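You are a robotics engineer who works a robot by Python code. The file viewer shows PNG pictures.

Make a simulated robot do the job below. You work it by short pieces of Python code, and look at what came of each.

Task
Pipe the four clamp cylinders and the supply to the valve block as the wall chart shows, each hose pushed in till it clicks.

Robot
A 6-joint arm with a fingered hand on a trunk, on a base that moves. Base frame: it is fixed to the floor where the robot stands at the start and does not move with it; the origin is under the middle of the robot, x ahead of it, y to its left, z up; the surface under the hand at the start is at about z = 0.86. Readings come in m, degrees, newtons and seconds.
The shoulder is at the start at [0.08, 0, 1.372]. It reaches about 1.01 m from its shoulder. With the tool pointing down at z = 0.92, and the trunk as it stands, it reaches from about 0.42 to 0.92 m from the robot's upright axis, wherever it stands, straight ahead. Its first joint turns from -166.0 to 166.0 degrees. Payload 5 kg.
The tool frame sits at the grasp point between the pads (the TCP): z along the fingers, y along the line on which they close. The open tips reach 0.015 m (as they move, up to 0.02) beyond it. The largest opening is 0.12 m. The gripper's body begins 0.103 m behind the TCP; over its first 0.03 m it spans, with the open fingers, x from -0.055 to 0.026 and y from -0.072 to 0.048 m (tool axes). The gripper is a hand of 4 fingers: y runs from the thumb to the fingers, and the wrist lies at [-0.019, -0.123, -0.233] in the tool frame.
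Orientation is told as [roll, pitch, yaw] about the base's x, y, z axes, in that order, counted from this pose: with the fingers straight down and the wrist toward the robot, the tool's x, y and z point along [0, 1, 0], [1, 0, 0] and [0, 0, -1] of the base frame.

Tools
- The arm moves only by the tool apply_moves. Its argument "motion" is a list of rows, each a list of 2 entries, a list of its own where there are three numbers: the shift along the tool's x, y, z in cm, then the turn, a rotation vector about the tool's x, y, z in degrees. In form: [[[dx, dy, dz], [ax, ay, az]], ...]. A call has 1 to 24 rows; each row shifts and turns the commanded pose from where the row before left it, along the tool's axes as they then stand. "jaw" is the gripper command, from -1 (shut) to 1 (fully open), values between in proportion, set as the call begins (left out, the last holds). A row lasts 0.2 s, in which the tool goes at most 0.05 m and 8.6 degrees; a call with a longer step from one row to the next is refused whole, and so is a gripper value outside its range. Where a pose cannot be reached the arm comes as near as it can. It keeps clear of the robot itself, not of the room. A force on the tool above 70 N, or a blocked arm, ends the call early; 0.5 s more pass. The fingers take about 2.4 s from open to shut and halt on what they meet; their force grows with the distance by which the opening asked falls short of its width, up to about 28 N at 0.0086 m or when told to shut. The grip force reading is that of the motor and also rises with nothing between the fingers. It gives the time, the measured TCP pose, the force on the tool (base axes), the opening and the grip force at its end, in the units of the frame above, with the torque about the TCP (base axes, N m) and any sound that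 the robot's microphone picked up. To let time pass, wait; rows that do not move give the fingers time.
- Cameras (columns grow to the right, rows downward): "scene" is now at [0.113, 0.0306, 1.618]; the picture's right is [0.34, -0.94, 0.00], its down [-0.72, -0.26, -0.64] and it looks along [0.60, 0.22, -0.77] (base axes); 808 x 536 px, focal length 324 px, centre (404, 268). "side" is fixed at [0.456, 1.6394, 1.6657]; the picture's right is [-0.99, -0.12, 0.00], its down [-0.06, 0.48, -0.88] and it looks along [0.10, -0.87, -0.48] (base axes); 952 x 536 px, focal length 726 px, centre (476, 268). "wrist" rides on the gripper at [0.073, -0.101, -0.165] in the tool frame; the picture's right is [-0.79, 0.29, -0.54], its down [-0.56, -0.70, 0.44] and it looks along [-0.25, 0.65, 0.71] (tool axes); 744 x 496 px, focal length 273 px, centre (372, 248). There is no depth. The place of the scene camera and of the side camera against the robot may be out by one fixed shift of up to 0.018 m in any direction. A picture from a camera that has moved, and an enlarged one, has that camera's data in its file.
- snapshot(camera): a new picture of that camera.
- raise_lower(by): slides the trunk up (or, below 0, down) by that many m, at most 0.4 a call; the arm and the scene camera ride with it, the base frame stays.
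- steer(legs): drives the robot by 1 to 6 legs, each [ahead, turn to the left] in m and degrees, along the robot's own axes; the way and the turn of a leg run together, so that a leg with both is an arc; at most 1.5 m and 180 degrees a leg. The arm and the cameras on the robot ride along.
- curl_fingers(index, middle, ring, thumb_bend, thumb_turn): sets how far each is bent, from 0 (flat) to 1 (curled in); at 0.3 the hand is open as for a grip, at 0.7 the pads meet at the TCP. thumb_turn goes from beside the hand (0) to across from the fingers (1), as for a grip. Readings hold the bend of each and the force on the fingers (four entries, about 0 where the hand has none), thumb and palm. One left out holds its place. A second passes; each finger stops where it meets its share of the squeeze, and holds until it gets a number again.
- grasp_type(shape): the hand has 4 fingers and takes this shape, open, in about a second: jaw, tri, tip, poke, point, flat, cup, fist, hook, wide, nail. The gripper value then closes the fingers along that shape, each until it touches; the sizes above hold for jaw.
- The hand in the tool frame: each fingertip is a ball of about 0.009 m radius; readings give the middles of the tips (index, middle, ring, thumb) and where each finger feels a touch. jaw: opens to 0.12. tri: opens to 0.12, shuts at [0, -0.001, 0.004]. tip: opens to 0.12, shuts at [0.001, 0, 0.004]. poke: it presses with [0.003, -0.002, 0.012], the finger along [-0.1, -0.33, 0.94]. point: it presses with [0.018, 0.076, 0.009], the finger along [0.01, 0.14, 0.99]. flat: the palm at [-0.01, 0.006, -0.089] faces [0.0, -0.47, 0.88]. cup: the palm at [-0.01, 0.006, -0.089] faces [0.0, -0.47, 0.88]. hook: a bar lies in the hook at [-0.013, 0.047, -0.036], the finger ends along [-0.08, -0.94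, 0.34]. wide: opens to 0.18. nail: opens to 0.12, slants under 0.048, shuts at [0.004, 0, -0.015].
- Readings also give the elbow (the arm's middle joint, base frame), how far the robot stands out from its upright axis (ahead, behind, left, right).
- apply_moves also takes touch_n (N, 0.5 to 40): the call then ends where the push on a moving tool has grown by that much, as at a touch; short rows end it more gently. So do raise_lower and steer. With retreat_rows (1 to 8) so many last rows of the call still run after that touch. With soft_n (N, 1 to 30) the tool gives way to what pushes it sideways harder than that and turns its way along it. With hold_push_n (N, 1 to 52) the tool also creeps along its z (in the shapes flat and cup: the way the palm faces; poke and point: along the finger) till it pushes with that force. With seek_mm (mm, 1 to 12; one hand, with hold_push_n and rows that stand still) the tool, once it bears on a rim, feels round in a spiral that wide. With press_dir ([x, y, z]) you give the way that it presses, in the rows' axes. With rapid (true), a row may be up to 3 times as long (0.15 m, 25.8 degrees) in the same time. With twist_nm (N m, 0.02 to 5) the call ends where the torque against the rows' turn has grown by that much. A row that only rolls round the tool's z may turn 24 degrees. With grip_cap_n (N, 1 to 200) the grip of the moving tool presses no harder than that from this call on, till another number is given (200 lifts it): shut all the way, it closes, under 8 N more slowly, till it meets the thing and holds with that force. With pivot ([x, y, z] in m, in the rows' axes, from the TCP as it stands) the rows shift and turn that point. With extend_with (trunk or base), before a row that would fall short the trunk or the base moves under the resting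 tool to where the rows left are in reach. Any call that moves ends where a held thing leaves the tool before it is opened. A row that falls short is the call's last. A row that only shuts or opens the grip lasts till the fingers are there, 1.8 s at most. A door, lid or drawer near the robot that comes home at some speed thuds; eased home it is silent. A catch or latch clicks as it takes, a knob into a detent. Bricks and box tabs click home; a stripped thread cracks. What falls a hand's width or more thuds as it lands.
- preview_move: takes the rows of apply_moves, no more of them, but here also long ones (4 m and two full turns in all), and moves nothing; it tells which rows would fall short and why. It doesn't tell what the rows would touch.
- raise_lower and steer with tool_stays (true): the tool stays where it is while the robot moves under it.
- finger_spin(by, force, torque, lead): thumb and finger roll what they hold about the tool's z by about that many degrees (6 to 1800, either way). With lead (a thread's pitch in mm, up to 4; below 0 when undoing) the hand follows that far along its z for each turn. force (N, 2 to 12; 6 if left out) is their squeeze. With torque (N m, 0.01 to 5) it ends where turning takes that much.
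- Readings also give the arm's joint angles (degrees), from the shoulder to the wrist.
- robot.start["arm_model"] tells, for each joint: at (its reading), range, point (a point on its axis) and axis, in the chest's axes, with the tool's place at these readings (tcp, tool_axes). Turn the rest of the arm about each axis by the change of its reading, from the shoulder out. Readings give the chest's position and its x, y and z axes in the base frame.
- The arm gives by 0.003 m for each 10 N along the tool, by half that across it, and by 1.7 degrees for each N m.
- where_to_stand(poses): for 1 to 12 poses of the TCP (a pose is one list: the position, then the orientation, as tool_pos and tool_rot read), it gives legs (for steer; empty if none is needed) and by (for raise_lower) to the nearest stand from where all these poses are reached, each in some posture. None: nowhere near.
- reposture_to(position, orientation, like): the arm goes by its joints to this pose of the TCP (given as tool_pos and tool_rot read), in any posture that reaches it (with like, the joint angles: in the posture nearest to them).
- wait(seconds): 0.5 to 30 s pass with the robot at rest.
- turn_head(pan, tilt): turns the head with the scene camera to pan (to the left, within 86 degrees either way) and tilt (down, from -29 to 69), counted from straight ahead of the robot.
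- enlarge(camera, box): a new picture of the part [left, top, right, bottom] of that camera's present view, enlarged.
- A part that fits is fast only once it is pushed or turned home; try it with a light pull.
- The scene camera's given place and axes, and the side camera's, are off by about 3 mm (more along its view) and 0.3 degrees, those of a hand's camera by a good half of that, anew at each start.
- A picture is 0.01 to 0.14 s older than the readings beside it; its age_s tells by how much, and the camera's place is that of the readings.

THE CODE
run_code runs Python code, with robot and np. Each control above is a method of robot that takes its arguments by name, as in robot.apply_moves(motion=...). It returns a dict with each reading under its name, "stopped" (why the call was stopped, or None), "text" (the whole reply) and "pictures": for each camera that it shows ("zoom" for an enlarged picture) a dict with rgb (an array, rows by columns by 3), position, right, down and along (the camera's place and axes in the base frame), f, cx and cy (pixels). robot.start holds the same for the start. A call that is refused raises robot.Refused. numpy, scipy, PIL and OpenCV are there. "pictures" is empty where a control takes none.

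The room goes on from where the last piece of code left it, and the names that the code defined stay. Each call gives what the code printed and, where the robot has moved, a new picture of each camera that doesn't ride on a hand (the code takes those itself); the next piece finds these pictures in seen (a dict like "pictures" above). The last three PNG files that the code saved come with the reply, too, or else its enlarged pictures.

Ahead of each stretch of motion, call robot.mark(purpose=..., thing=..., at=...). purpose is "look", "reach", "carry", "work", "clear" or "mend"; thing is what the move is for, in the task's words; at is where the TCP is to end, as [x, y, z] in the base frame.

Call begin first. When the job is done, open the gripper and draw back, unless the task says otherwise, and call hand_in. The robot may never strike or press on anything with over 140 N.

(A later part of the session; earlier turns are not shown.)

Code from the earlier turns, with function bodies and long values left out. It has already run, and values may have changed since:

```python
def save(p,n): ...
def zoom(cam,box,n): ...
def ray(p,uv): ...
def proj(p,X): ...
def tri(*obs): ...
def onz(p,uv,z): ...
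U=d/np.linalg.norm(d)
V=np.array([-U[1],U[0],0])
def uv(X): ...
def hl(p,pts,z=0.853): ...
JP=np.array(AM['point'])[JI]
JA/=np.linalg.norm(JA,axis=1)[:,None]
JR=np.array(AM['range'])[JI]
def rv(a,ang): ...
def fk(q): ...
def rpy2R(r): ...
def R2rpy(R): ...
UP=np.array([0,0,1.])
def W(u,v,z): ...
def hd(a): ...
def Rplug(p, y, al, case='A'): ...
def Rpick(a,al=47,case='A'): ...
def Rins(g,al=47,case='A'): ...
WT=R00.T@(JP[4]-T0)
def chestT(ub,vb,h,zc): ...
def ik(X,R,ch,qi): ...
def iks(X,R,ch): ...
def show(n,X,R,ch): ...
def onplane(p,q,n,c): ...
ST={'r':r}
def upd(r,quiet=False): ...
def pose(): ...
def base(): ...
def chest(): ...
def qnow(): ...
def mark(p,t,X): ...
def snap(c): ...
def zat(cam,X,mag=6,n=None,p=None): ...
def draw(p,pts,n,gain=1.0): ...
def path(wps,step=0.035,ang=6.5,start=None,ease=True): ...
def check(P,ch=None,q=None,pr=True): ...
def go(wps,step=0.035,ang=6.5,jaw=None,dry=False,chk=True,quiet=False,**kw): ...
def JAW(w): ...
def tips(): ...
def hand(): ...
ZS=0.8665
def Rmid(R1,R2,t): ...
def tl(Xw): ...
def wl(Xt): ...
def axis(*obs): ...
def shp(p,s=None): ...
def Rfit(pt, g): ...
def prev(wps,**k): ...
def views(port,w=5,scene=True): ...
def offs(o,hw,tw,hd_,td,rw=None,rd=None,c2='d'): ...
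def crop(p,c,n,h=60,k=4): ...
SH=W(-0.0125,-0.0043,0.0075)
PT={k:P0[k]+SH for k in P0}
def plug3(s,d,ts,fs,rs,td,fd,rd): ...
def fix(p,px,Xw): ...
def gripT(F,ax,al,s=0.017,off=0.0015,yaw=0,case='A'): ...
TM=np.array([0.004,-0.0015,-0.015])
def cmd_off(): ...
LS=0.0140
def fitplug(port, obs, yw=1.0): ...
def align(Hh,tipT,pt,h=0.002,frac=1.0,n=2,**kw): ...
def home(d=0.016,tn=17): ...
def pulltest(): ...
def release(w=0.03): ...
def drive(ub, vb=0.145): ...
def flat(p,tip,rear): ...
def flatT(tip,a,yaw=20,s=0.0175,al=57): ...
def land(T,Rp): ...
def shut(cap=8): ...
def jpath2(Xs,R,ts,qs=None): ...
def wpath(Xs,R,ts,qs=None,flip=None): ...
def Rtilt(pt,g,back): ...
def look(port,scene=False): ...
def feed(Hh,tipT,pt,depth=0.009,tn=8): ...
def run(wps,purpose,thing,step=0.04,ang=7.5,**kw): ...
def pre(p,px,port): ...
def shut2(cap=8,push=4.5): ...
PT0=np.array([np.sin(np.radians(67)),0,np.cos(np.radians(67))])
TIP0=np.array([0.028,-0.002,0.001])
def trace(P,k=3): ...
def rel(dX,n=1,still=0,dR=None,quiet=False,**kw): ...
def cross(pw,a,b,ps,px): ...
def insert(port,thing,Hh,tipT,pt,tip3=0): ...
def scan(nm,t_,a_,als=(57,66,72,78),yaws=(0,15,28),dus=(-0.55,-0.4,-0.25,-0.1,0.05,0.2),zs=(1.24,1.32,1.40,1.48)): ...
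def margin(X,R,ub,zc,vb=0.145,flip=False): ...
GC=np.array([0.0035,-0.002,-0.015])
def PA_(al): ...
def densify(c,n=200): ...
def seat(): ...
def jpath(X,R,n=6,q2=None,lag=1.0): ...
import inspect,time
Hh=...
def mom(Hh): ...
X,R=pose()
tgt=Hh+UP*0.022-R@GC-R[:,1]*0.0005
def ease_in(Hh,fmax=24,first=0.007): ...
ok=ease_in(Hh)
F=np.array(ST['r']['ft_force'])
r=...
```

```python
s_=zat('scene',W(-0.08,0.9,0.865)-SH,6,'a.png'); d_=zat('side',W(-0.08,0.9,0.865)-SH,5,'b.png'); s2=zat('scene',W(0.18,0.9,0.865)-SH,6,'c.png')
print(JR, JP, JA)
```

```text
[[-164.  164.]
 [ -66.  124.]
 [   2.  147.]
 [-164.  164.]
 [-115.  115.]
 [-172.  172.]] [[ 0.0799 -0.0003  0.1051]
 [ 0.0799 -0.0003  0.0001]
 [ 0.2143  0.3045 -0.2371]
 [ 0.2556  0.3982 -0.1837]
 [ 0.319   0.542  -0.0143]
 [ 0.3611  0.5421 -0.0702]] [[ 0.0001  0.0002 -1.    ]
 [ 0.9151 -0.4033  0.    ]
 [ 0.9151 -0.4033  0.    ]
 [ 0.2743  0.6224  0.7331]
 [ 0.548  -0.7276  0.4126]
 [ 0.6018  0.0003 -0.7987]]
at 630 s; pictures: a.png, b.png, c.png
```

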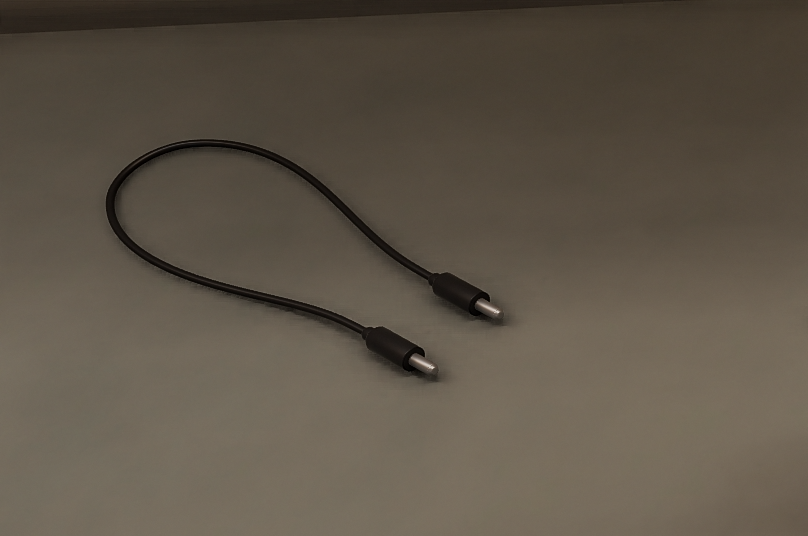

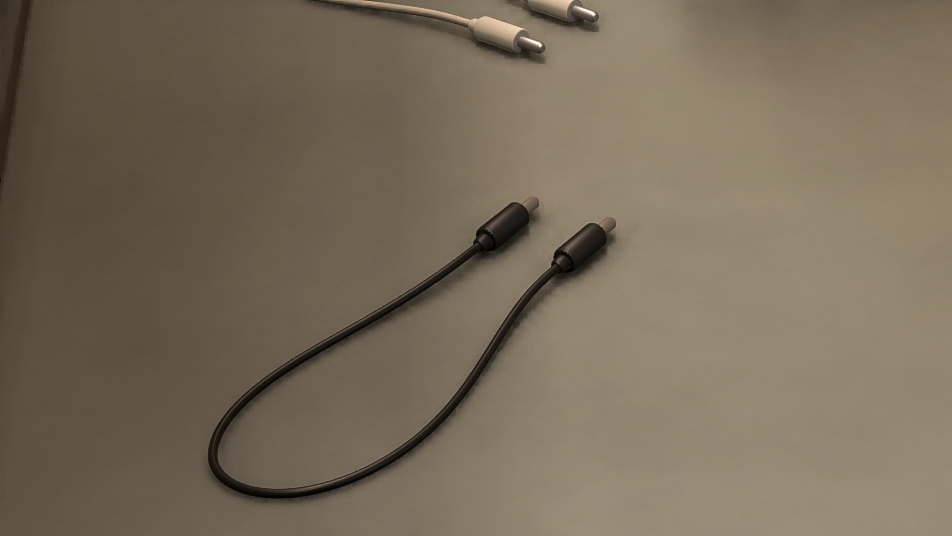

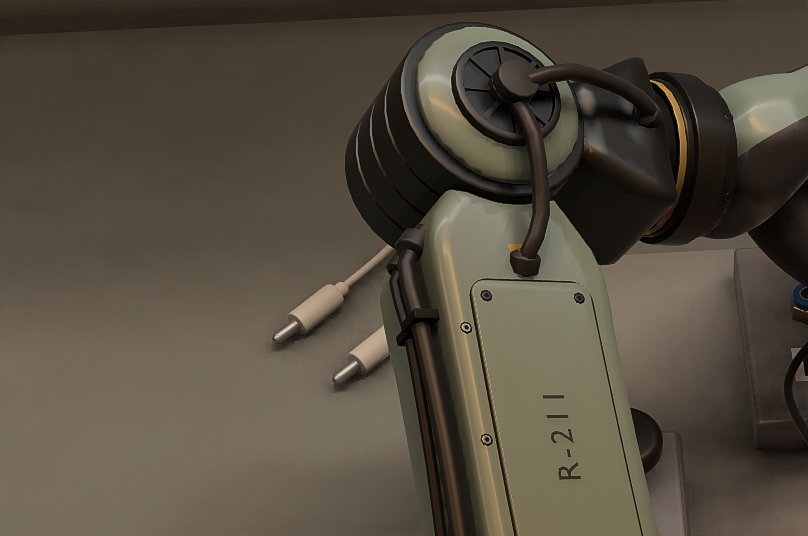

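```python
kt1,ka1=flat(shp(s_),(502,317),(436,281)); kt2,ka2=flat(shp(s_),(437,374),(370,336))
flat(shp(d_),(536,199),(485,238)); flat(shp(d_),(612,220),(563,260))
wt1,wa1=flat(shp(s2),(274,341),(338,292))
def sols(X,R,ch):
    w=X+R@WT; sh=ch[0]+ch[1]@JP[1]; dist=np.linalg.norm(w-sh)
    if dist>0.748: return []
    return [(min((q-JR[:,0]).min(),(JR[:,1]-q).min()),q,dist,uv(el)) for q,el in iks(X,R,ch)]
t0=time.time()
for al,yaw in ((57,20),(70,20),(70,30),(78,25)):
    T,Rp=flatT(kt2,ka2,yaw,0.013,al); w=uv(T+Rp@WT); print('al',al,'yaw',yaw,'wrist',w.round(3))
    for h,vb in ((0,0.145),(60,0.165),(90,0.17)):
        res=[]
        for du in (-0.45,-0.3,-0.15,0.0):
            for zc in (1.2,1.32,1.44):
                for s in sols(T,Rp,chestT(w[0]+du-0.08*np.cos(np.radians(h)),vb,h,zc)): res.append((round(min(s[0],(0.752-s[2])*600),1),du,zc,s[1].round().astype(int).tolist(),round(s[2],3),s[3].round(2).tolist()))
        res.sort(reverse=True); print('   ',h,len(res),res[:2])
print(time.time()-t0)
```

```text
tip [-0.0267  0.8637  0.8665] len 0.0436 dir 324.1
tip [-0.05    0.8303  0.8665] len 0.0438 dir 324.2
tip [-0.0269  0.8712  0.8665] len 0.0394 dir 322.6
tip [-0.0515  0.8387  0.8665] len 0.0394 dir 323.3
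tip [0.1203 0.8549 0.8665] len 0.0413 dir 226.3
al 57 yaw 20 wrist [-0.172  1.001  1.041]
    0 0 []
    60 0 []
    90 0 []
al 70 yaw 20 wrist [-0.132  0.989  1.068]
    0 0 []
    60 0 []
    90 0 []
al 70 yaw 30 wrist [-0.156  0.977  1.068]
    0 0 []
    60 0 []
    90 0 []
al 78 yaw 25 wrist [-0.116  0.978  1.08 ]
    0 0 []
    60 0 []
    90 0 []
2.031517267227173
at 630 s; pictures: none, as the robot has not moved
```

```python
kt=(kt2+flat(shp(d_),(612,220),(563,260))[0])/2; ka=323.7
Gk=kt-hd(ka)*(LS+0.013); print(uv(Gk))
def pinchT(G,h,al):
    R=Rpick(h,al); G=np.array(G); G[2]=0.8712; return G-R@TM,R
for ub in (0.0,0.08,0.16):
    for zc in (1.283,):
        ch=chestT(ub,0.145,0,zc); print('ub',ub,zc)
        for nm,G,h,al in (('k',Gk,144,72),('mid',W(-0.03,0.75,0),150,72),('mid2',W(0.01,0.71,0),190,72),('end',W(0.07,0.72,0),235,72),('end',W(0.07,0.72,0),245,72),('pick',W(0.07,0.72,0),75,57)):
            T,R_=pinchT(G,h,al); show(nm+str(h),T,R_,ch)
Ri=Rfit(PT0,90); Xi=PT['GB']+UP*0.0-Ri@TIP0
for ub in (0.08,0.2,0.3,0.4):
    for zc in (1.283,1.38):
        show('GB %.2f %.2f'%(ub,zc),Xi,Ri,chestT(ub,0.145,0,zc))
```

```text
tip [-0.0515  0.8387  0.8665] len 0.0394 dir 323.3
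[-0.0725  0.8505  0.8665]
ub 0.0 1.283
k144 wrist [-0.07  0.7   1.07] dist 0.613 [([-105, 32, 83, -19, -79, 55], [0.01, 0.39, 0.96]), ([-105, 32, 83, 161, 79, -125], [0.01, 0.39, 0.96])]
mid150 wrist [-0.01  0.6   1.07] dist 0.511 [([-102, 18, 107, -12, -86, 44], [0.05, 0.31, 0.91])]
mid2190 wrist [0.12 0.61 1.07] dist 0.509 [([-85, 18, 107, 23, -91, -1], [0.09, 0.31, 0.91])]
end235 wrist [0.22 0.72 1.07] dist 0.633 [([-76, 36, 77, 43, -108, -47], [0.14, 0.41, 0.97]), ([-76, 36, 77, -137, 108, 133], [0.14, 0.41, 0.97])]
end245 wrist [0.22 0.75 1.07] dist 0.656 [([-77, 39, 70, 43, -111, -56], [0.14, 0.43, 0.99]), ([-77, 39, 70, -137, 111, 124], [0.14, 0.43, 0.99])]
pick75 wrist [-0.08  0.62  1.04] dist 0.556 [([-109, 21, 97, -51, -107, 115], [0.02, 0.32, 0.92]), ([-109, 21, 97, 129, 107, -65], [0.02, 0.32, 0.92])]
ub 0.08 1.283
k144 wrist [-0.07  0.7   1.07] dist 0.637 [([-113, 36, 76, -23, -79, 62], [0.06, 0.4, 0.98]), ([-113, 36, 76, 157, 79, -118], [0.06, 0.4, 0.98])]
mid150 wrist [-0.01  0.6   1.07] dist 0.531 [([-111, 21, 102, -18, -87, 52], [0.1, 0.31, 0.92]), ([-111, 21, 102, 162, 87, -128], [0.1, 0.31, 0.92])]
mid2190 wrist [0.12 0.61 1.07] dist 0.509 [([-95, 18, 107, 17, -88, 6], [0.15, 0.31, 0.91])]
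end235 wrist [0.22 0.72 1.07] dist 0.620 [([-84, 34, 81, 42, -104, -40], [0.19, 0.4, 0.97]), ([-84, 34, 81, -138, 104, 140], [0.19, 0.4, 0.97])]
end245 wrist [0.22 0.75 1.07] dist 0.644 [([-85, 37, 74, 43, -108, -49], [0.19, 0.42, 0.98]), ([-85, 37, 74, -137, 108, 131], [0.19, 0.42, 0.98])]
pick75 wrist [-0.08  0.62  1.04] dist 0.584 [([-117, 25, 90, -52, -111, 122], [0.06, 0.33, 0.93]), ([-117, 25, 90, 128, 111, -58], [0.06, 0.33, 0.93])]
ub 0.16 1.283
k144 wrist [-0.07  0.7   1.07] dist 0.670 [([-119, 42, 66, -27, -77, 70], [0.09, 0.41, 1.01]), ([-119, 42, 66, 153, 77, -110], [0.09, 0.41, 1.01])]
mid150 wrist [-0.01  0.6   1.07] dist 0.562 [([-119, 25, 95, -23, -86, 59], [0.14, 0.33, 0.93]), ([-119, 25, 95, 157, 86, -121], [0.14, 0.33, 0.93])]
mid2190 wrist [0.12 0.61 1.07] dist 0.522 [([-105, 20, 104, 11, -85, 14], [0.2, 0.31, 0.91])]
end235 wrist [0.22 0.72 1.07] dist 0.617 [([-92, 33, 82, 40, -100, -35], [0.23, 0.4, 0.96]), ([-92, 33, 82, -140, 100, 145], [0.23, 0.4, 0.96])]
end245 wrist [0.22 0.75 1.07] dist 0.642 [([-92, 37, 75, 42, -103, -44], [0.23, 0.42, 0.98]), ([-92, 37, 75, -138, 103, 136], [0.23, 0.42, 0.98])]
pick75 wrist [-0.08  0.62  1.04] dist 0.622 [([-124, 31, 80, -52, -114, 129], [0.1, 0.34, 0.95]), ([-124, 31, 80, 128, 114, -51], [0.1, 0.34, 0.95])]
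GB 0.08 1.28 wrist [0.68 0.41 1.05] dist 0.625 [([-27, 33, 80, 77, -108, -148], [0.38, 0.26, 0.96]), ([-27, 33, 80, -103, 108, 32], [0.38, 0.26, 0.96])]
GB 0.08 1.38 wrist [0.68 0.41 1.05] dist 0.667 [([-27, 30, 67, 73, -104, -162], [0.37, 0.25, 1.05]), ([-27, 30, 67, -107, 104, 18], [0.37, 0.25, 1.05])]
GB 0.20 1.28 wrist [0.68 0.41 1.05] dist 0.530 [([-33, 19, 103, 77, -104, -137], [0.42, 0.24, 0.91]), ([-33, 19, 103, -103, 104, 43], [0.42, 0.24, 0.91])]
GB 0.20 1.38 wrist [0.68 0.41 1.05] dist 0.578 [([-33, 15, 92, 74, -100, -152], [0.4, 0.22, 1.0]), ([-33, 15, 92, -106, 100, 28], [0.4, 0.22, 1.0])]
GB 0.30 1.28 wrist [0.68 0.41 1.05] dist 0.459 [([-41, 9, 117, 74, -99, -131], [0.45, 0.21, 0.89]), ([-41, 9, 117, -106, 99, 49], [0.45, 0.21, 0.89])]
GB 0.30 1.38 wrist [0.68 0.41 1.05] dist 0.515 [([-41, 4, 106, 72, -94, -146], [0.43, 0.19, 0.98]), ([-41, 4, 106, -108, 94, 34], [0.43, 0.19, 0.98])]
GB 0.40 1.28 wrist [0.68 0.41 1.05] dist 0.401 [([-53, 0, 128, 67, -91, -126], [0.5, 0.17, 0.88]), ([-53, 0, 128, -113, 91, 54], [0.5, 0.17, 0.88])]
GB 0.40 1.38 wrist [0.68 0.41 1.05] dist 0.464 [([-53, -6, 116, 68, -84, -142], [0.48, 0.14, 0.97]), ([-53, -6, 116, -112, 84, 38], [0.48, 0.14, 0.97])]
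at 630 s; pictures: none, as the robot has not moved
```

```python
def best(X,R,ch):
    s=[a for a in sols(X,R,ch) if a[1][4]<0]
    if not s: return None
    a=max(s,key=lambda a:a[0]); return (round(min(a[0],(0.752-a[2])*600)),a[1].round().astype(int).tolist())
t0=time.time()
for ub in (-0.24,-0.16,-0.08,0.0):
    for zc in (1.30,1.38,1.44):
        ch=chestT(ub,0.145,0,zc); out=[]
        for G,h,al in ((Gk,144,78),(W(-0.05,0.68,0),50,78),(W(-0.05,0.68,0),250,60)):
            T,R_=pinchT(G,h,al); out.append(best(T,R_,ch))
        print(ub,zc,out)
print(time.time()-t0)
```

```text
-0.24 1.3 [(38, [-83, 32, 83, -9, -77, 32]), None, None]
-0.24 1.38 [(50, [-83, 29, 74, -9, -65, 34]), None, None]
-0.24 1.44 [(46, [-83, 29, 64, -10, -55, 36]), (5, [-93, 27, 67, -36, -110, 129]), None]
-0.16 1.3 [(36, [-91, 31, 84, -13, -79, 39]), None, None]
-0.16 1.38 [(48, [-91, 28, 75, -14, -67, 42]), None, (6, [-73, 43, 43, 41, -109, -71])]
-0.16 1.44 [(48, [-91, 28, 65, -16, -58, 45]), (2, [-101, 29, 64, -34, -113, 137]), None]
-0.08 1.3 [(35, [-99, 32, 82, -18, -80, 47]), None, None]
-0.08 1.38 [(46, [-99, 29, 73, -19, -69, 50]), None, (8, [-80, 39, 51, 44, -107, -63])]
-0.08 1.44 [(44, [-99, 29, 63, -21, -59, 54]), None, (9, [-80, 43, 34, 42, -97, -72])]
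0.0 1.3 [(34, [-107, 35, 78, -22, -81, 54]), None, (3, [-87, 37, 67, 48, -112, -46])]
0.0 1.38 [(46, [-107, 32, 68, -24, -69, 59]), None, (12, [-87, 37, 55, 45, -103, -56])]
0.0 1.44 [(35, [-107, 33, 57, -26, -60, 64]), (1, [-115, 39, 46, -26, -114, 155]), (13, [-87, 40, 39, 44, -94, -65])]
17.36401677131653
at 630 s; pictures: none, as the robot has not moved
```

```python
def qk(X,R,ch,g):
    w=X+R@WT; sh=ch[0]+ch[1]@JP[1]; dist=np.linalg.norm(w-sh)
    if dist>0.748: return None
    c,C=ch; wl_=C.T@(w-c)-JP[1]; j1=-np.degrees(np.arctan2(wl_[1],wl_[0]))
    q,er,el=ik(X,R,ch,[j1,35,70,*g])
    return (round(min((q-JR[:,0]).min(),(JR[:,1]-q).min(),(0.752-dist)*600)),q.round().astype(int).tolist()) if er<2e-3 else None
for vv in (0.68,0.63):
  for ub in (-0.16,-0.08,0.0):
    for zc in (1.38,1.44,1.50):
        ch=chestT(ub,0.145,0,zc); out=[]
        for G,h,al,g in ((Gk,144,90,(-20,-60,50)),(W(-0.03,vv,0),48,90,(-30,-100,130)),(W(-0.03,vv,0),248,62,(45,-100,-60))):
            T,R_=pinchT(G,h,al); out.append(qk(T,R_,ch,g))
        print(vv,ub,zc,out)
```

```text
0.68 -0.16 1.38 [(42, [-94, 33, 68, -24, -73, 42]), None, (6, [-71, 42, 46, 41, -109, -71])]
0.68 -0.16 1.44 [(37, [-94, 33, 58, -26, -64, 46]), None, (3, [-71, 48, 23, 39, -96, -82])]
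0.68 -0.16 1.5 [(17, [-94, 36, 43, -29, -53, 53]), (10, [-95, 37, 40, -25, -105, 137]), None]
0.68 -0.08 1.38 [(40, [-102, 35, 65, -28, -75, 49]), None, (8, [-78, 37, 55, 43, -107, -63])]
0.68 -0.08 1.44 [(31, [-102, 35, 54, -29, -66, 54]), None, (14, [-78, 40, 40, 42, -98, -72])]
0.68 -0.08 1.5 [(12, [-102, 39, 37, -33, -54, 62]), (8, [-103, 41, 33, -21, -105, 145]), None]
0.68 0.0 1.38 [(36, [-109, 39, 58, -31, -76, 57]), None, (12, [-85, 35, 59, 45, -103, -56])]
0.68 0.0 1.44 [(20, [-109, 40, 45, -33, -66, 63]), None, (20, [-85, 37, 46, 44, -95, -64])]
0.68 0.0 1.5 [None, None, None]
0.63 -0.16 1.38 [(42, [-94, 33, 68, -24, -73, 42]), None, None]
0.63 -0.16 1.44 [(37, [-94, 33, 58, -26, -64, 46]), None, (8, [-69, 33, 51, 40, -107, -75])]
0.63 -0.16 1.5 [(17, [-94, 36, 43, -29, -53, 53]), (2, [-96, 26, 59, -26, -113, 133]), (6, [-69, 39, 30, 38, -95, -85])]
0.63 -0.08 1.38 [(40, [-102, 35, 65, -28, -75, 49]), None, (3, [-77, 28, 70, 45, -112, -59])]
0.63 -0.08 1.44 [(31, [-102, 35, 54, -29, -66, 54]), None, (10, [-77, 29, 59, 42, -105, -66])]
0.63 -0.08 1.5 [(12, [-102, 39, 37, -33, -54, 62]), (1, [-104, 29, 55, -22, -114, 142]), (17, [-77, 32, 43, 41, -95, -75])]
0.63 0.0 1.38 [(36, [-109, 39, 58, -31, -76, 57]), None, (7, [-85, 26, 74, 46, -108, -52])]
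0.63 0.0 1.44 [(20, [-109, 40, 45, -33, -66, 63]), None, (15, [-85, 27, 63, 44, -100, -59])]
0.63 0.0 1.5 [None, (2, [-111, 34, 46, -17, -113, 151]), (23, [-85, 29, 48, 43, -92, -68])]
at 630 s; pictures: none, as the robot has not moved
```

```python
for ub in (-0.06,0.0,0.06):
    for zc in (1.38,1.42):
        ch=chestT(ub,0.145,0,zc); out=[]
        for G,h,al,g in ((Gk,144,82,(-20,-60,50)),(W(0.0,0.66,0),70,82,(-30,-100,130)),(W(0.0,0.66,0),60,82,(-30,-100,130))):
            T,R_=pinchT(G,h,al); out.append(qk(T,R_,ch,g))
        print(ub,zc,out)
for ub in (0.0,0.06,0.15,0.25):
    for zc in (1.38,1.42):
        ch=chestT(ub,0.145,0,zc); out=[]
        for G,h,al,g in ((W(0.0,0.66,0),255,60,(45,-100,-60)),(W(0.0,0.66,0),270,60,(45,-100,-60)),(W(0.0,0.66,0),282,60,(45,-100,-60))):
            T,R_=pinchT(G,h,al); out.append(qk(T,R_,ch,g))
        print(ub,zc,out)
```

```text
-0.06 1.38 [(44, [-102, 32, 70, -23, -71, 52]), None, None]
-0.06 1.42 [(45, [-102, 32, 63, -24, -65, 55]), (0, [-107, 22, 79, -37, -115, 118]), None]
0.0 1.38 [(43, [-107, 34, 65, -26, -72, 58]), None, None]
0.0 1.42 [(37, [-107, 34, 58, -27, -66, 61]), None, None]
0.06 1.38 [(37, [-113, 38, 58, -29, -72, 64]), None, None]
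0.06 1.42 [(26, [-113, 39, 51, -30, -65, 68]), None, None]
0.0 1.38 [(6, [-83, 36, 56, 44, -109, -63]), (3, [-86, 44, 42, 38, -112, -77]), (3, [-89, 52, 26, 32, -112, -90])]
0.0 1.42 [(11, [-83, 38, 47, 42, -104, -68]), (4, [-86, 48, 26, 36, -104, -84]), None]
0.06 1.38 [(9, [-89, 35, 57, 45, -106, -58]), (6, [-92, 44, 42, 41, -109, -72]), (3, [-94, 52, 24, 35, -108, -86])]
0.06 1.42 [(15, [-89, 37, 48, 44, -100, -64]), (4, [-92, 48, 27, 39, -101, -80]), None]
0.15 1.38 [(16, [-97, 36, 55, 46, -99, -53]), (11, [-100, 46, 37, 42, -102, -68]), None]
0.15 1.42 [(20, [-97, 38, 46, 45, -94, -58]), None, None]
0.25 1.38 [(21, [-106, 41, 47, 46, -90, -49]), None, None]
0.25 1.42 [(10, [-106, 44, 35, 47, -84, -56]), None, None]
at 630 s; pictures: none, as the robot has not moved
```

```python
X,R=pose(); bk=hd(155)
mark('clear','blue hose',X+bk*0.13+UP*0.06)
release(0.026)
X,R=pose()
go([(X+bk*0.025+UP*0.013,R),(X+bk*0.075+UP*0.032,R),(X+bk*0.13+UP*0.06,R)],step=0.03,touch_n=12) if False else go([(X+bk*0.025+UP*0.013,R),(X+bk*0.075+UP*0.032,R),(X+bk*0.13+UP*0.06,R)],step=0.03)
s_=zat('scene',W(0.45,0.78,0.94)-SH,4,'a.png'); d_=zat('side',W(0.45,0.78,0.94)-SH,5,'b.png'); w_=zat('wrist',PT['1A']+UP*0.02,3,'c.png')
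```

```text
opened 0.027 [0.5, -0.3, 0.5] 631.1
rows 7 maxerr 0.0000 maxstep [2. 4. 5. 1. 1. 2.] qmin [-107.   39.   48.  -67.  -95.    3.] qmax [-99.  56.  71. -65. -89.  13.] end [-107.   56.   48.  -67.  -95.   13.] elbow min z 0.99 end elbow [0.21 0.49 1.09]
t 632.9 uv [0.3333 0.8536 0.994 ] F [0.4, 0.0, 1.2] T [0.02, 0.04, 0.03] open 0.027 grip 0.0 ff [0.0, 0.1, 0.1, 0.1, 0.0, 0.1] q [-107.7, 55.6, 0.0, 48.6, -67.2, -94.9, 12.2] base [ 0.241  0.143 -0.069  1.282] STOP: None []
at 633 s; pictures: scene, side, a.png, b.png, c.png
```

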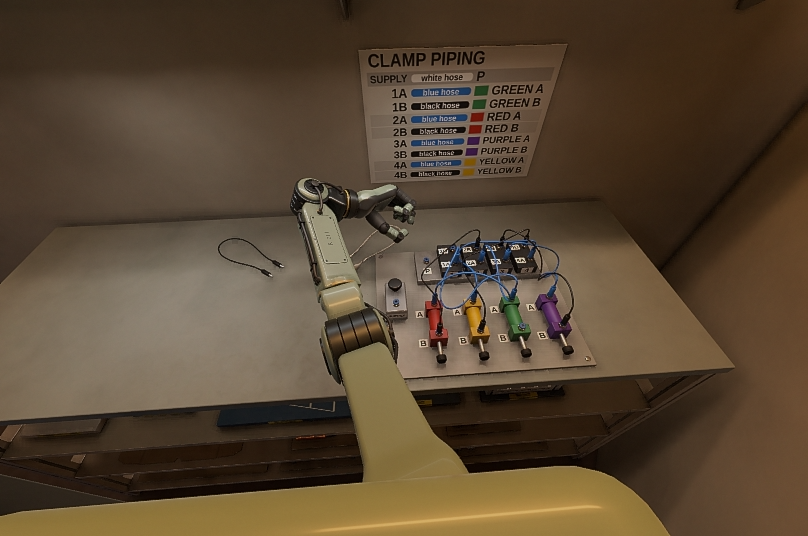

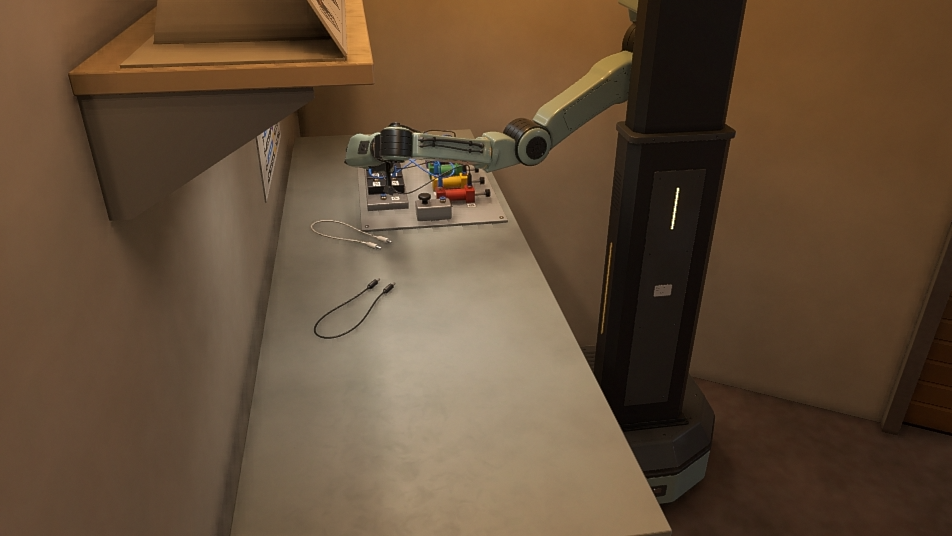

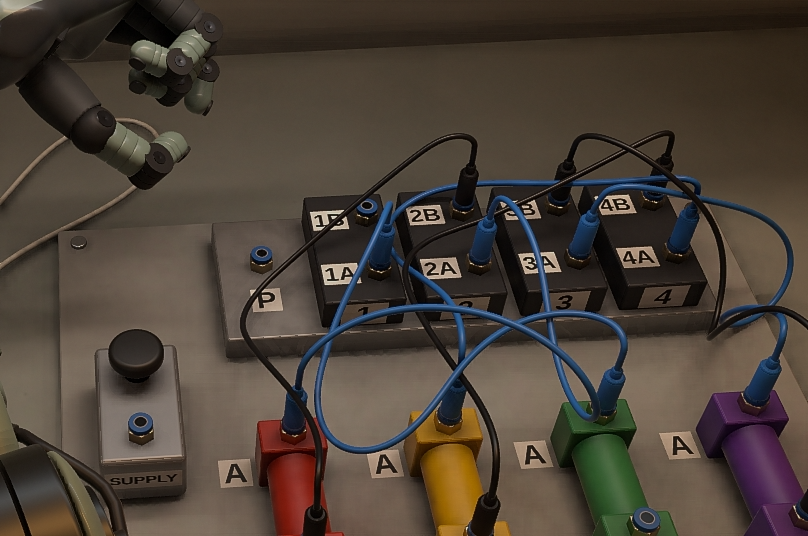

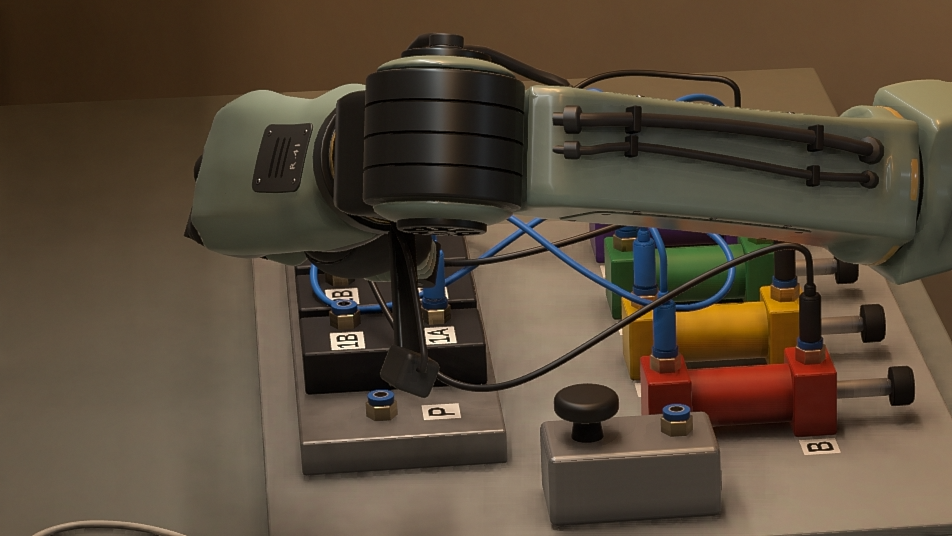

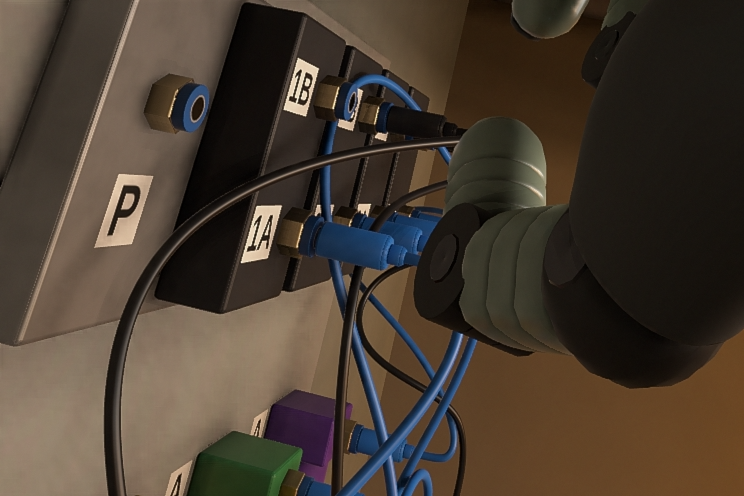

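```python
ch=chestT(0.03,0.145,0,1.38)
for G,h,al,g in ((Gk,144,78,(-20,-60,50)),(W(-0.03,0.72,0),170,78,(0,-80,30)),(W(0.075,0.70,0),243,75,(45,-100,-50)),(W(0.075,0.70,0),75,57,(-50,-100,120)),(W(0.075,0.70,0),55,57,(-50,-100,130)),(W(0.075,0.70,0),55,66,(-50,-100,130))):
    T,R_=pinchT(G,h,al); print(h,qk(T,R_,ch,g))
ch=chestT(-0.05,0.145,0,1.38)
for G,h,al,g in ((W(0.075,0.70,0),243,75,(45,-100,-50)),(W(0.075,0.70,0),75,57,(-50,-100,120)),(W(0.075,0.70,0),55,57,(-50,-100,130)),(W(0.075,0.70,0),55,66,(-50,-100,130))):
    T,R_=pinchT(G,h,al); print(h,qk(T,R_,ch,g))
```

```text
144 (45, [-109, 34, 65, -25, -70, 62])
170 (42, [-102, 12, 100, -4, -73, 26])
243 (15, [-79, 30, 70, 40, -100, -61])
75 (15, [-113, 16, 87, -49, -100, 128])
55 (3, [-113, 26, 72, -48, -112, 146])
55 None
243 (12, [-72, 34, 65, 40, -103, -68])
75 (20, [-103, 13, 92, -48, -95, 121])
55 (8, [-105, 22, 79, -49, -107, 138])
55 (3, [-102, 25, 77, -44, -112, 132])
at 633 s; pictures: none, as the robot has not moved
```

```python
T,Rp=pinchT(Gk,144,78)
mark('reach','black hose',T)
upd(robot.raise_lower(by=0.115),True); drive(0.0)
X,R=pose()
wps=[((X+T)/2*[1,1,0]+UP*1.0,Rmid(R,Rp,0.6)),(T+UP*0.032,Rp)]
run(wps,'reach','black hose',jaw=JAW(0.028))
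w_=zat('wrist',Gk,3,'a.png'); d_=zat('side',Gk-SH,6,'b.png')
```

```text
t 637.2 uv [0.0865 0.8549 1.1089] F [0.1, -0.2, -1.3] T [-0.03, 0.01, 0.02] open 0.027 grip 0.0 ff [0.0, 0.0, 0.1, 0.1, 0.1, 0.0] q [-107.6, 55.6, 0.0, 49.0, -67.1, -94.9, 12.0] base [-0.004  0.145  0.031  1.395] STOP: None []
rows 12 maxerr 0.0000 maxstep [0. 3. 4. 5. 5. 6.] qmin [-108.   32.   48.  -67.  -96.   13.] qmax [-106.   56.   72.  -23.  -72.   57.] end [-106.   32.   71.  -23.  -72.   57.] elbow min z 1.07 end elbow [0.01 0.39 1.07]
t 640.1 uv [-0.0704  0.849   0.8892] F [1.3, -0.6, 0.9] T [0.02, 0.02, -0.02] open 0.028 grip 0.1 ff [0.0, 0.0, 0.0, 0.1, 0.0, 0.0] q [-106.3, 32.1, 0.0, 71.5, -23.2, -72.6, 57.4] base [-0.003  0.146  0.031  1.395] STOP: None []
at 640 s; pictures: scene, side, a.png, b.png
```

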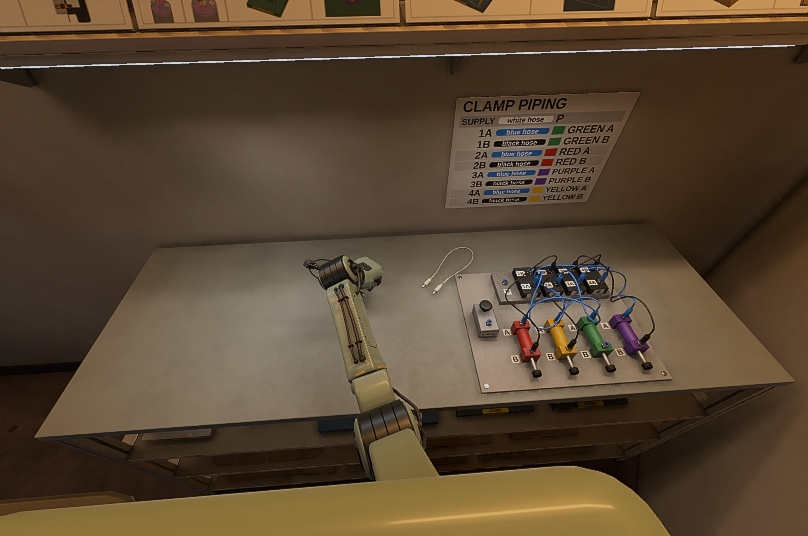

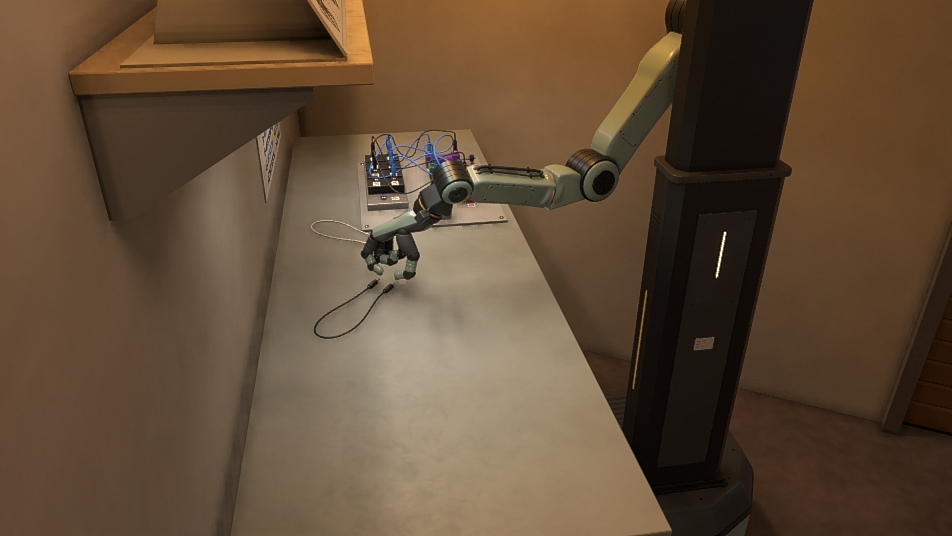

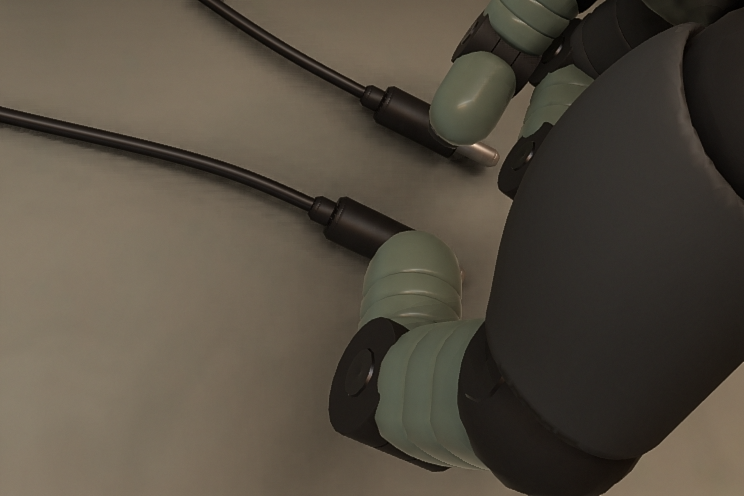

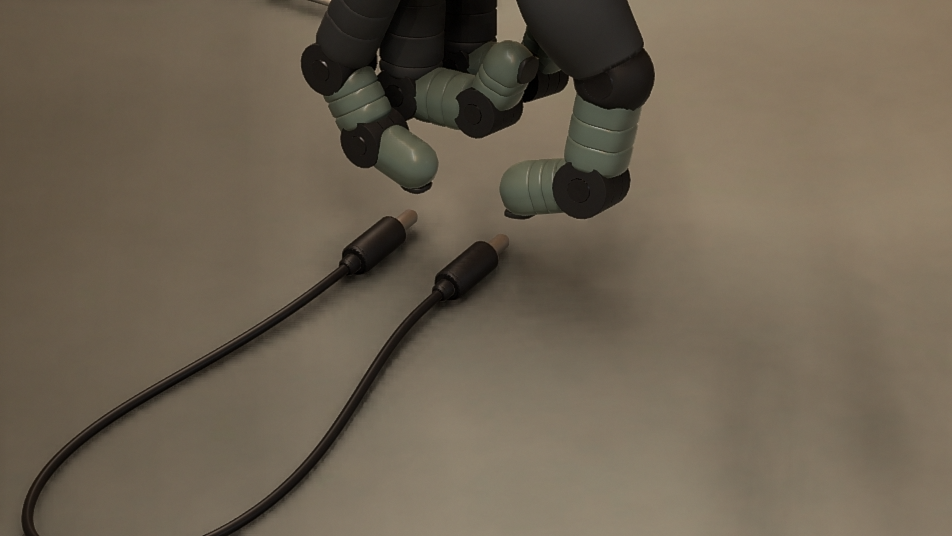

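```python
t1_,a1_=flat(w_,(497,159),(383,104))
B=onz(w_,(335,217),ZS); F_=onz(w_,(385,242),ZS); dirk=(F_-B)/np.linalg.norm(F_-B); ak=np.degrees(np.arctan2(dirk@V,dirk@U))%360
Gk2=B+hd(324)*0.013; print(uv(Gk2),ak,uv(Gk2-Gk))
T,Rp=pinchT(Gk2-hd(54)*0.002,144,78)
land(T,Rp); w_=zat('wrist',Gk2,3,'a.png')
shut2(); w_=zat('wrist',Gk2,3,'b.png')
```

```text
tip [-0.0245  0.8711  0.8665] len 0.0391 dir 325.3
[-0.0697  0.8528  0.8665] 323.3327517095892 [0.0028 0.0023 0.    ]
t 643.0 uv [-0.0689  0.8532  0.8626] F [-0.7, -1.3, 4.7] T [-0.04, -0.16, -0.02] open 0.0263 grip 0.1 ff [4.1, 0.0, 0.0, 0.0, 0.0, 0.0] q [-106.1, 31.7, 0.0, 67.2, -23.9, -67.4, 58.8] base [-0.003  0.146  0.031  1.395] STOP: None []
tips [0.0036, 0.0237, -0.0149] [0.0028, -0.0236, -0.0153] touch [[0.0008, 0.0342, -0.0086], None, None, None] bend [0.71, 0.93, 0.95, 0.48, 1.0]
[array([-0.0555,  0.8726,  0.8782]), array([-0.0823,  0.8336,  0.8779])]
tips [0.0055, 0.013, -0.0152] [0.0023, -0.0154, -0.0155] touch [[0.0003, 0.0322, -0.0154], None, None, None] bend [0.74, 0.93, 0.95, 0.48, 1.0]
t 646.5 uv [-0.0684  0.8535  0.8626] F [0.9, -0.4, 3.6] T [-0.04, -0.11, 0.02] open 0.0055 grip 7.7 ff [10.1, 0.1, 0.0, 0.0, 5.9, 0.1] q [-106.1, 31.8, 0.0, 67.1, -23.9, -67.4, 58.9] base [-0.003  0.146  0.031  1.395] STOP: None []
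tips [0.0053, 0.0118, -0.0154] [0.0028, -0.0128, -0.0163] touch [[-0.0003, 0.0054, -0.0068], None, None, [-0.0019, -0.0061, -0.0061]] bend [0.74, 0.96, 0.98, 0.49, 1.0]
[array([-0.0632,  0.8641,  0.8789]), array([-0.0754,  0.8425,  0.879 ])]
at 647 s; pictures: scene, side, a.png, b.png
```

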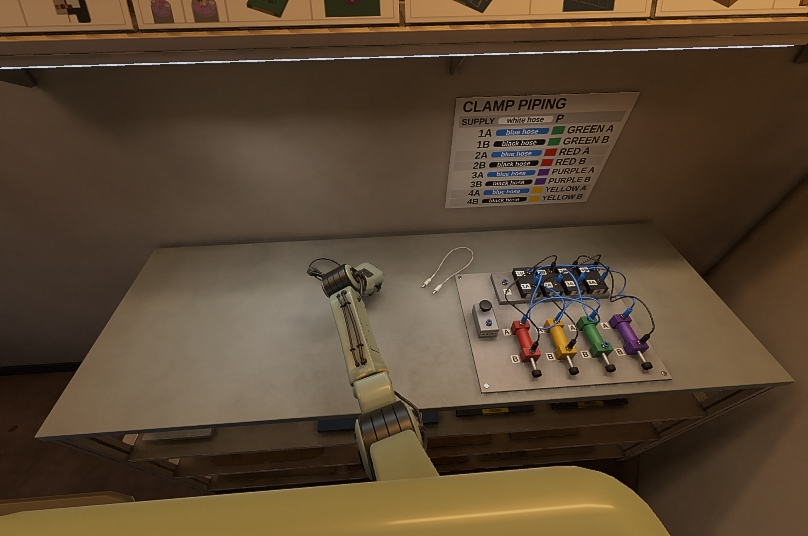

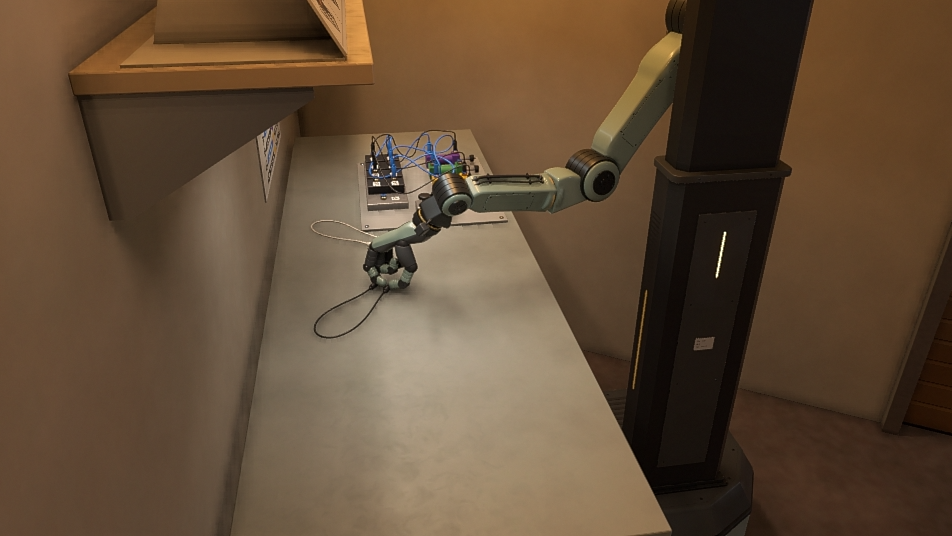

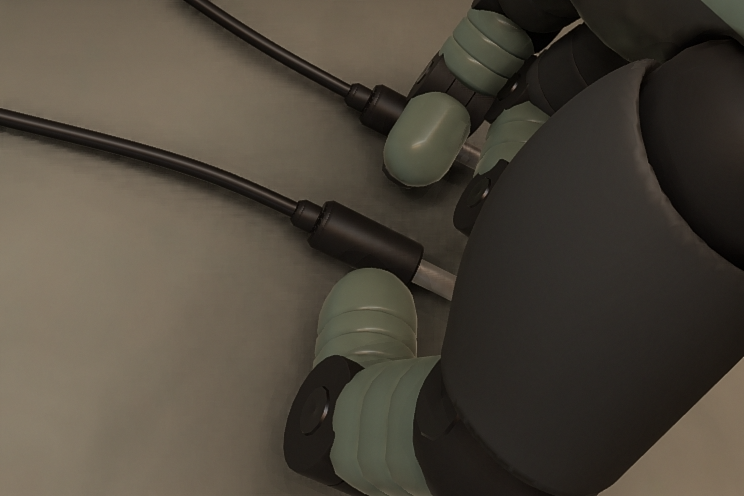

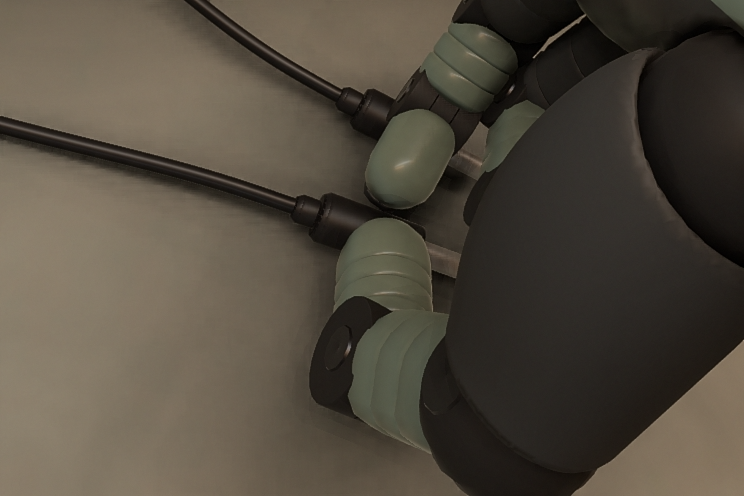

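```python
X,R=pose(); mark('carry','black hose',W(0.09,0.70,0.86))
go([(X+UP*0.004+hd(260)*0.008,R),(X+UP*0.004+hd(275)*0.05,R)],step=0.018,chk=False); hand()
X,R=pose(); w_=zat('wrist',X,3,'a.png'); d_=zat('side',X-SH,5,'b.png')
```

```text
t 648.0 uv [-0.0637  0.8033  0.8643] F [0.0, 0.3, -0.7] T [-0.01, 0.02, 0.01] open 0.0048 grip 8.2 ff [5.9, 0.1, 0.0, 0.0, 5.9, 0.0] q [-107.1, 24.2, 0.0, 80.4, -23.4, -73.1, 57.3] base [-0.003  0.146  0.031  1.395] STOP: None []
tips [0.0048, 0.0125, -0.0139] [0.0028, -0.0128, -0.0163] touch [[0.0, 0.0046, -0.0072], None, None, [-0.002, -0.0063, -0.0062]] bend [0.74, 1.0, 1.0, 0.49, 1.0]
at 648 s; pictures: scene, side, a.png, b.png
```

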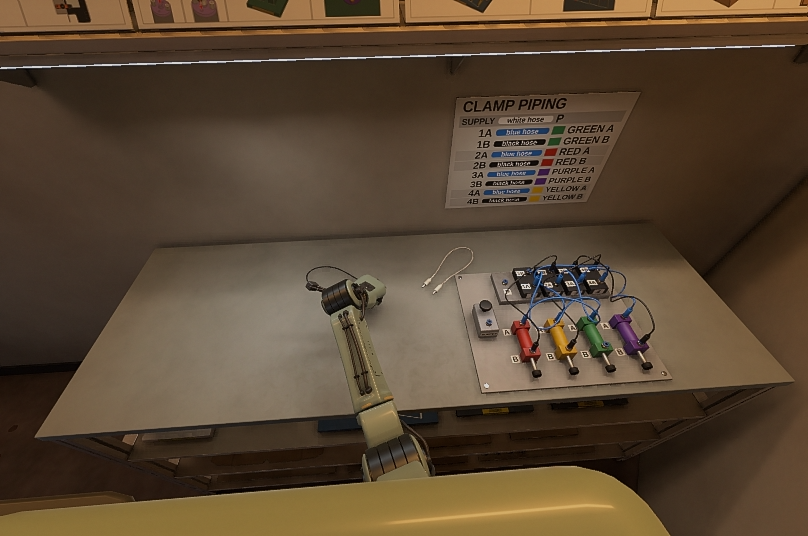

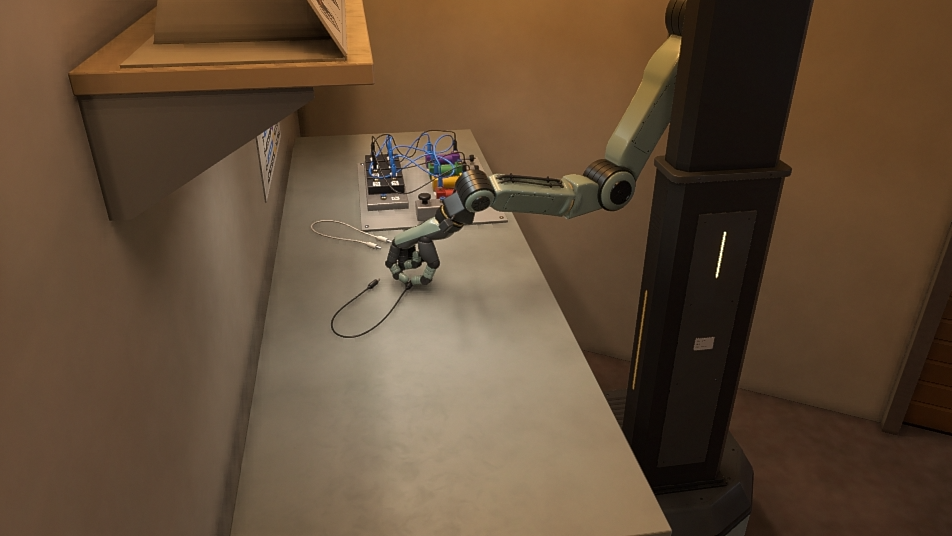

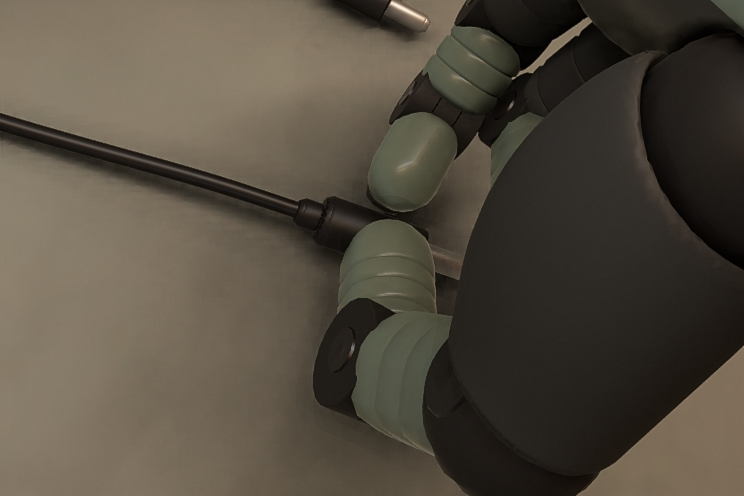

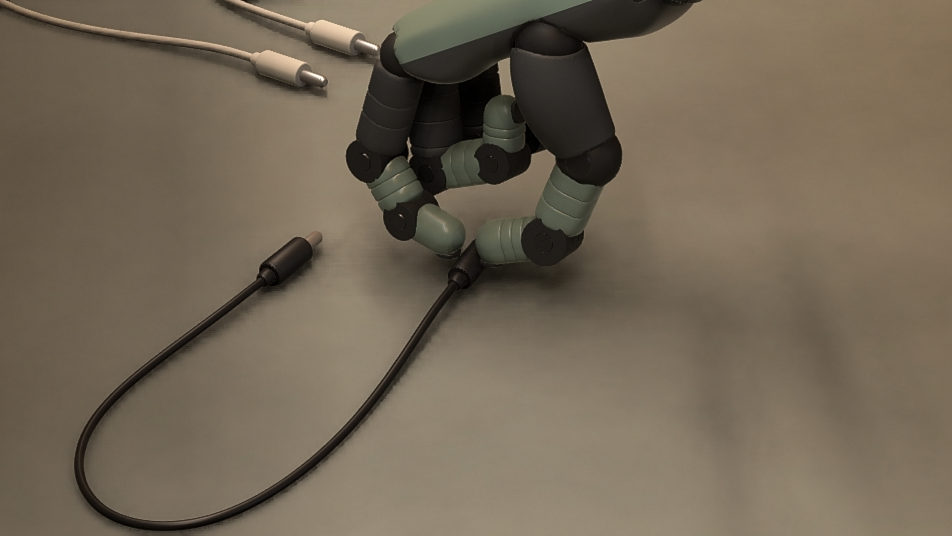

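```python
X,R=pose(); zg=(X+R@TM)[2]+0.002
def gp(u,v,h,z=zg,al=78):
    R=Rpick(h,al); return (W(u,v,z)-R@TM,R)
wps=[gp(-0.062,0.725,148),gp(-0.045,0.66,175),gp(-0.005,0.645,215),gp(0.045,0.68,242),gp(0.095,0.745,252,zg-0.003)]
run(wps,'carry','black hose',step=0.022,ang=6.5); hand()
X,R=pose(); w_=zat('wrist',X,2,'a.png'); d_=zat('side',W(-0.02,0.74,0.87)-SH,3.5,'b.png')
```

```text
rows 24 maxerr 0.0000 maxstep [3. 5. 8. 6. 3. 9.] qmin [-108.    4.   48.  -23. -101.  -79.] qmax [-76.  43. 110.  39. -73.  57.] end [-76.  43.  48.  38. -97. -79.] elbow min z 0.99 end elbow [0.15 0.44 1.12]
t 653.2 uv [0.0947 0.7455 0.8628] F [-0.3, 0.1, 0.9] T [0.0, 0.01, -0.02] open 0.0043 grip 7.8 ff [6.3, 0.0, 0.0, 0.0, 6.2, 0.1] q [-76.2, 42.6, 0.0, 48.0, 38.0, -97.6, -78.7] base [-0.003  0.146  0.031  1.395] STOP: None []
tips [0.0048, 0.0125, -0.0139] [0.0037, -0.0125, -0.0166] touch [[0.0, 0.0056, -0.0078], None, None, [-0.001, -0.0054, -0.0061]] bend [0.74, 1.0, 1.0, 0.5, 1.0]
at 653 s; pictures: scene, side, a.png, b.png
```

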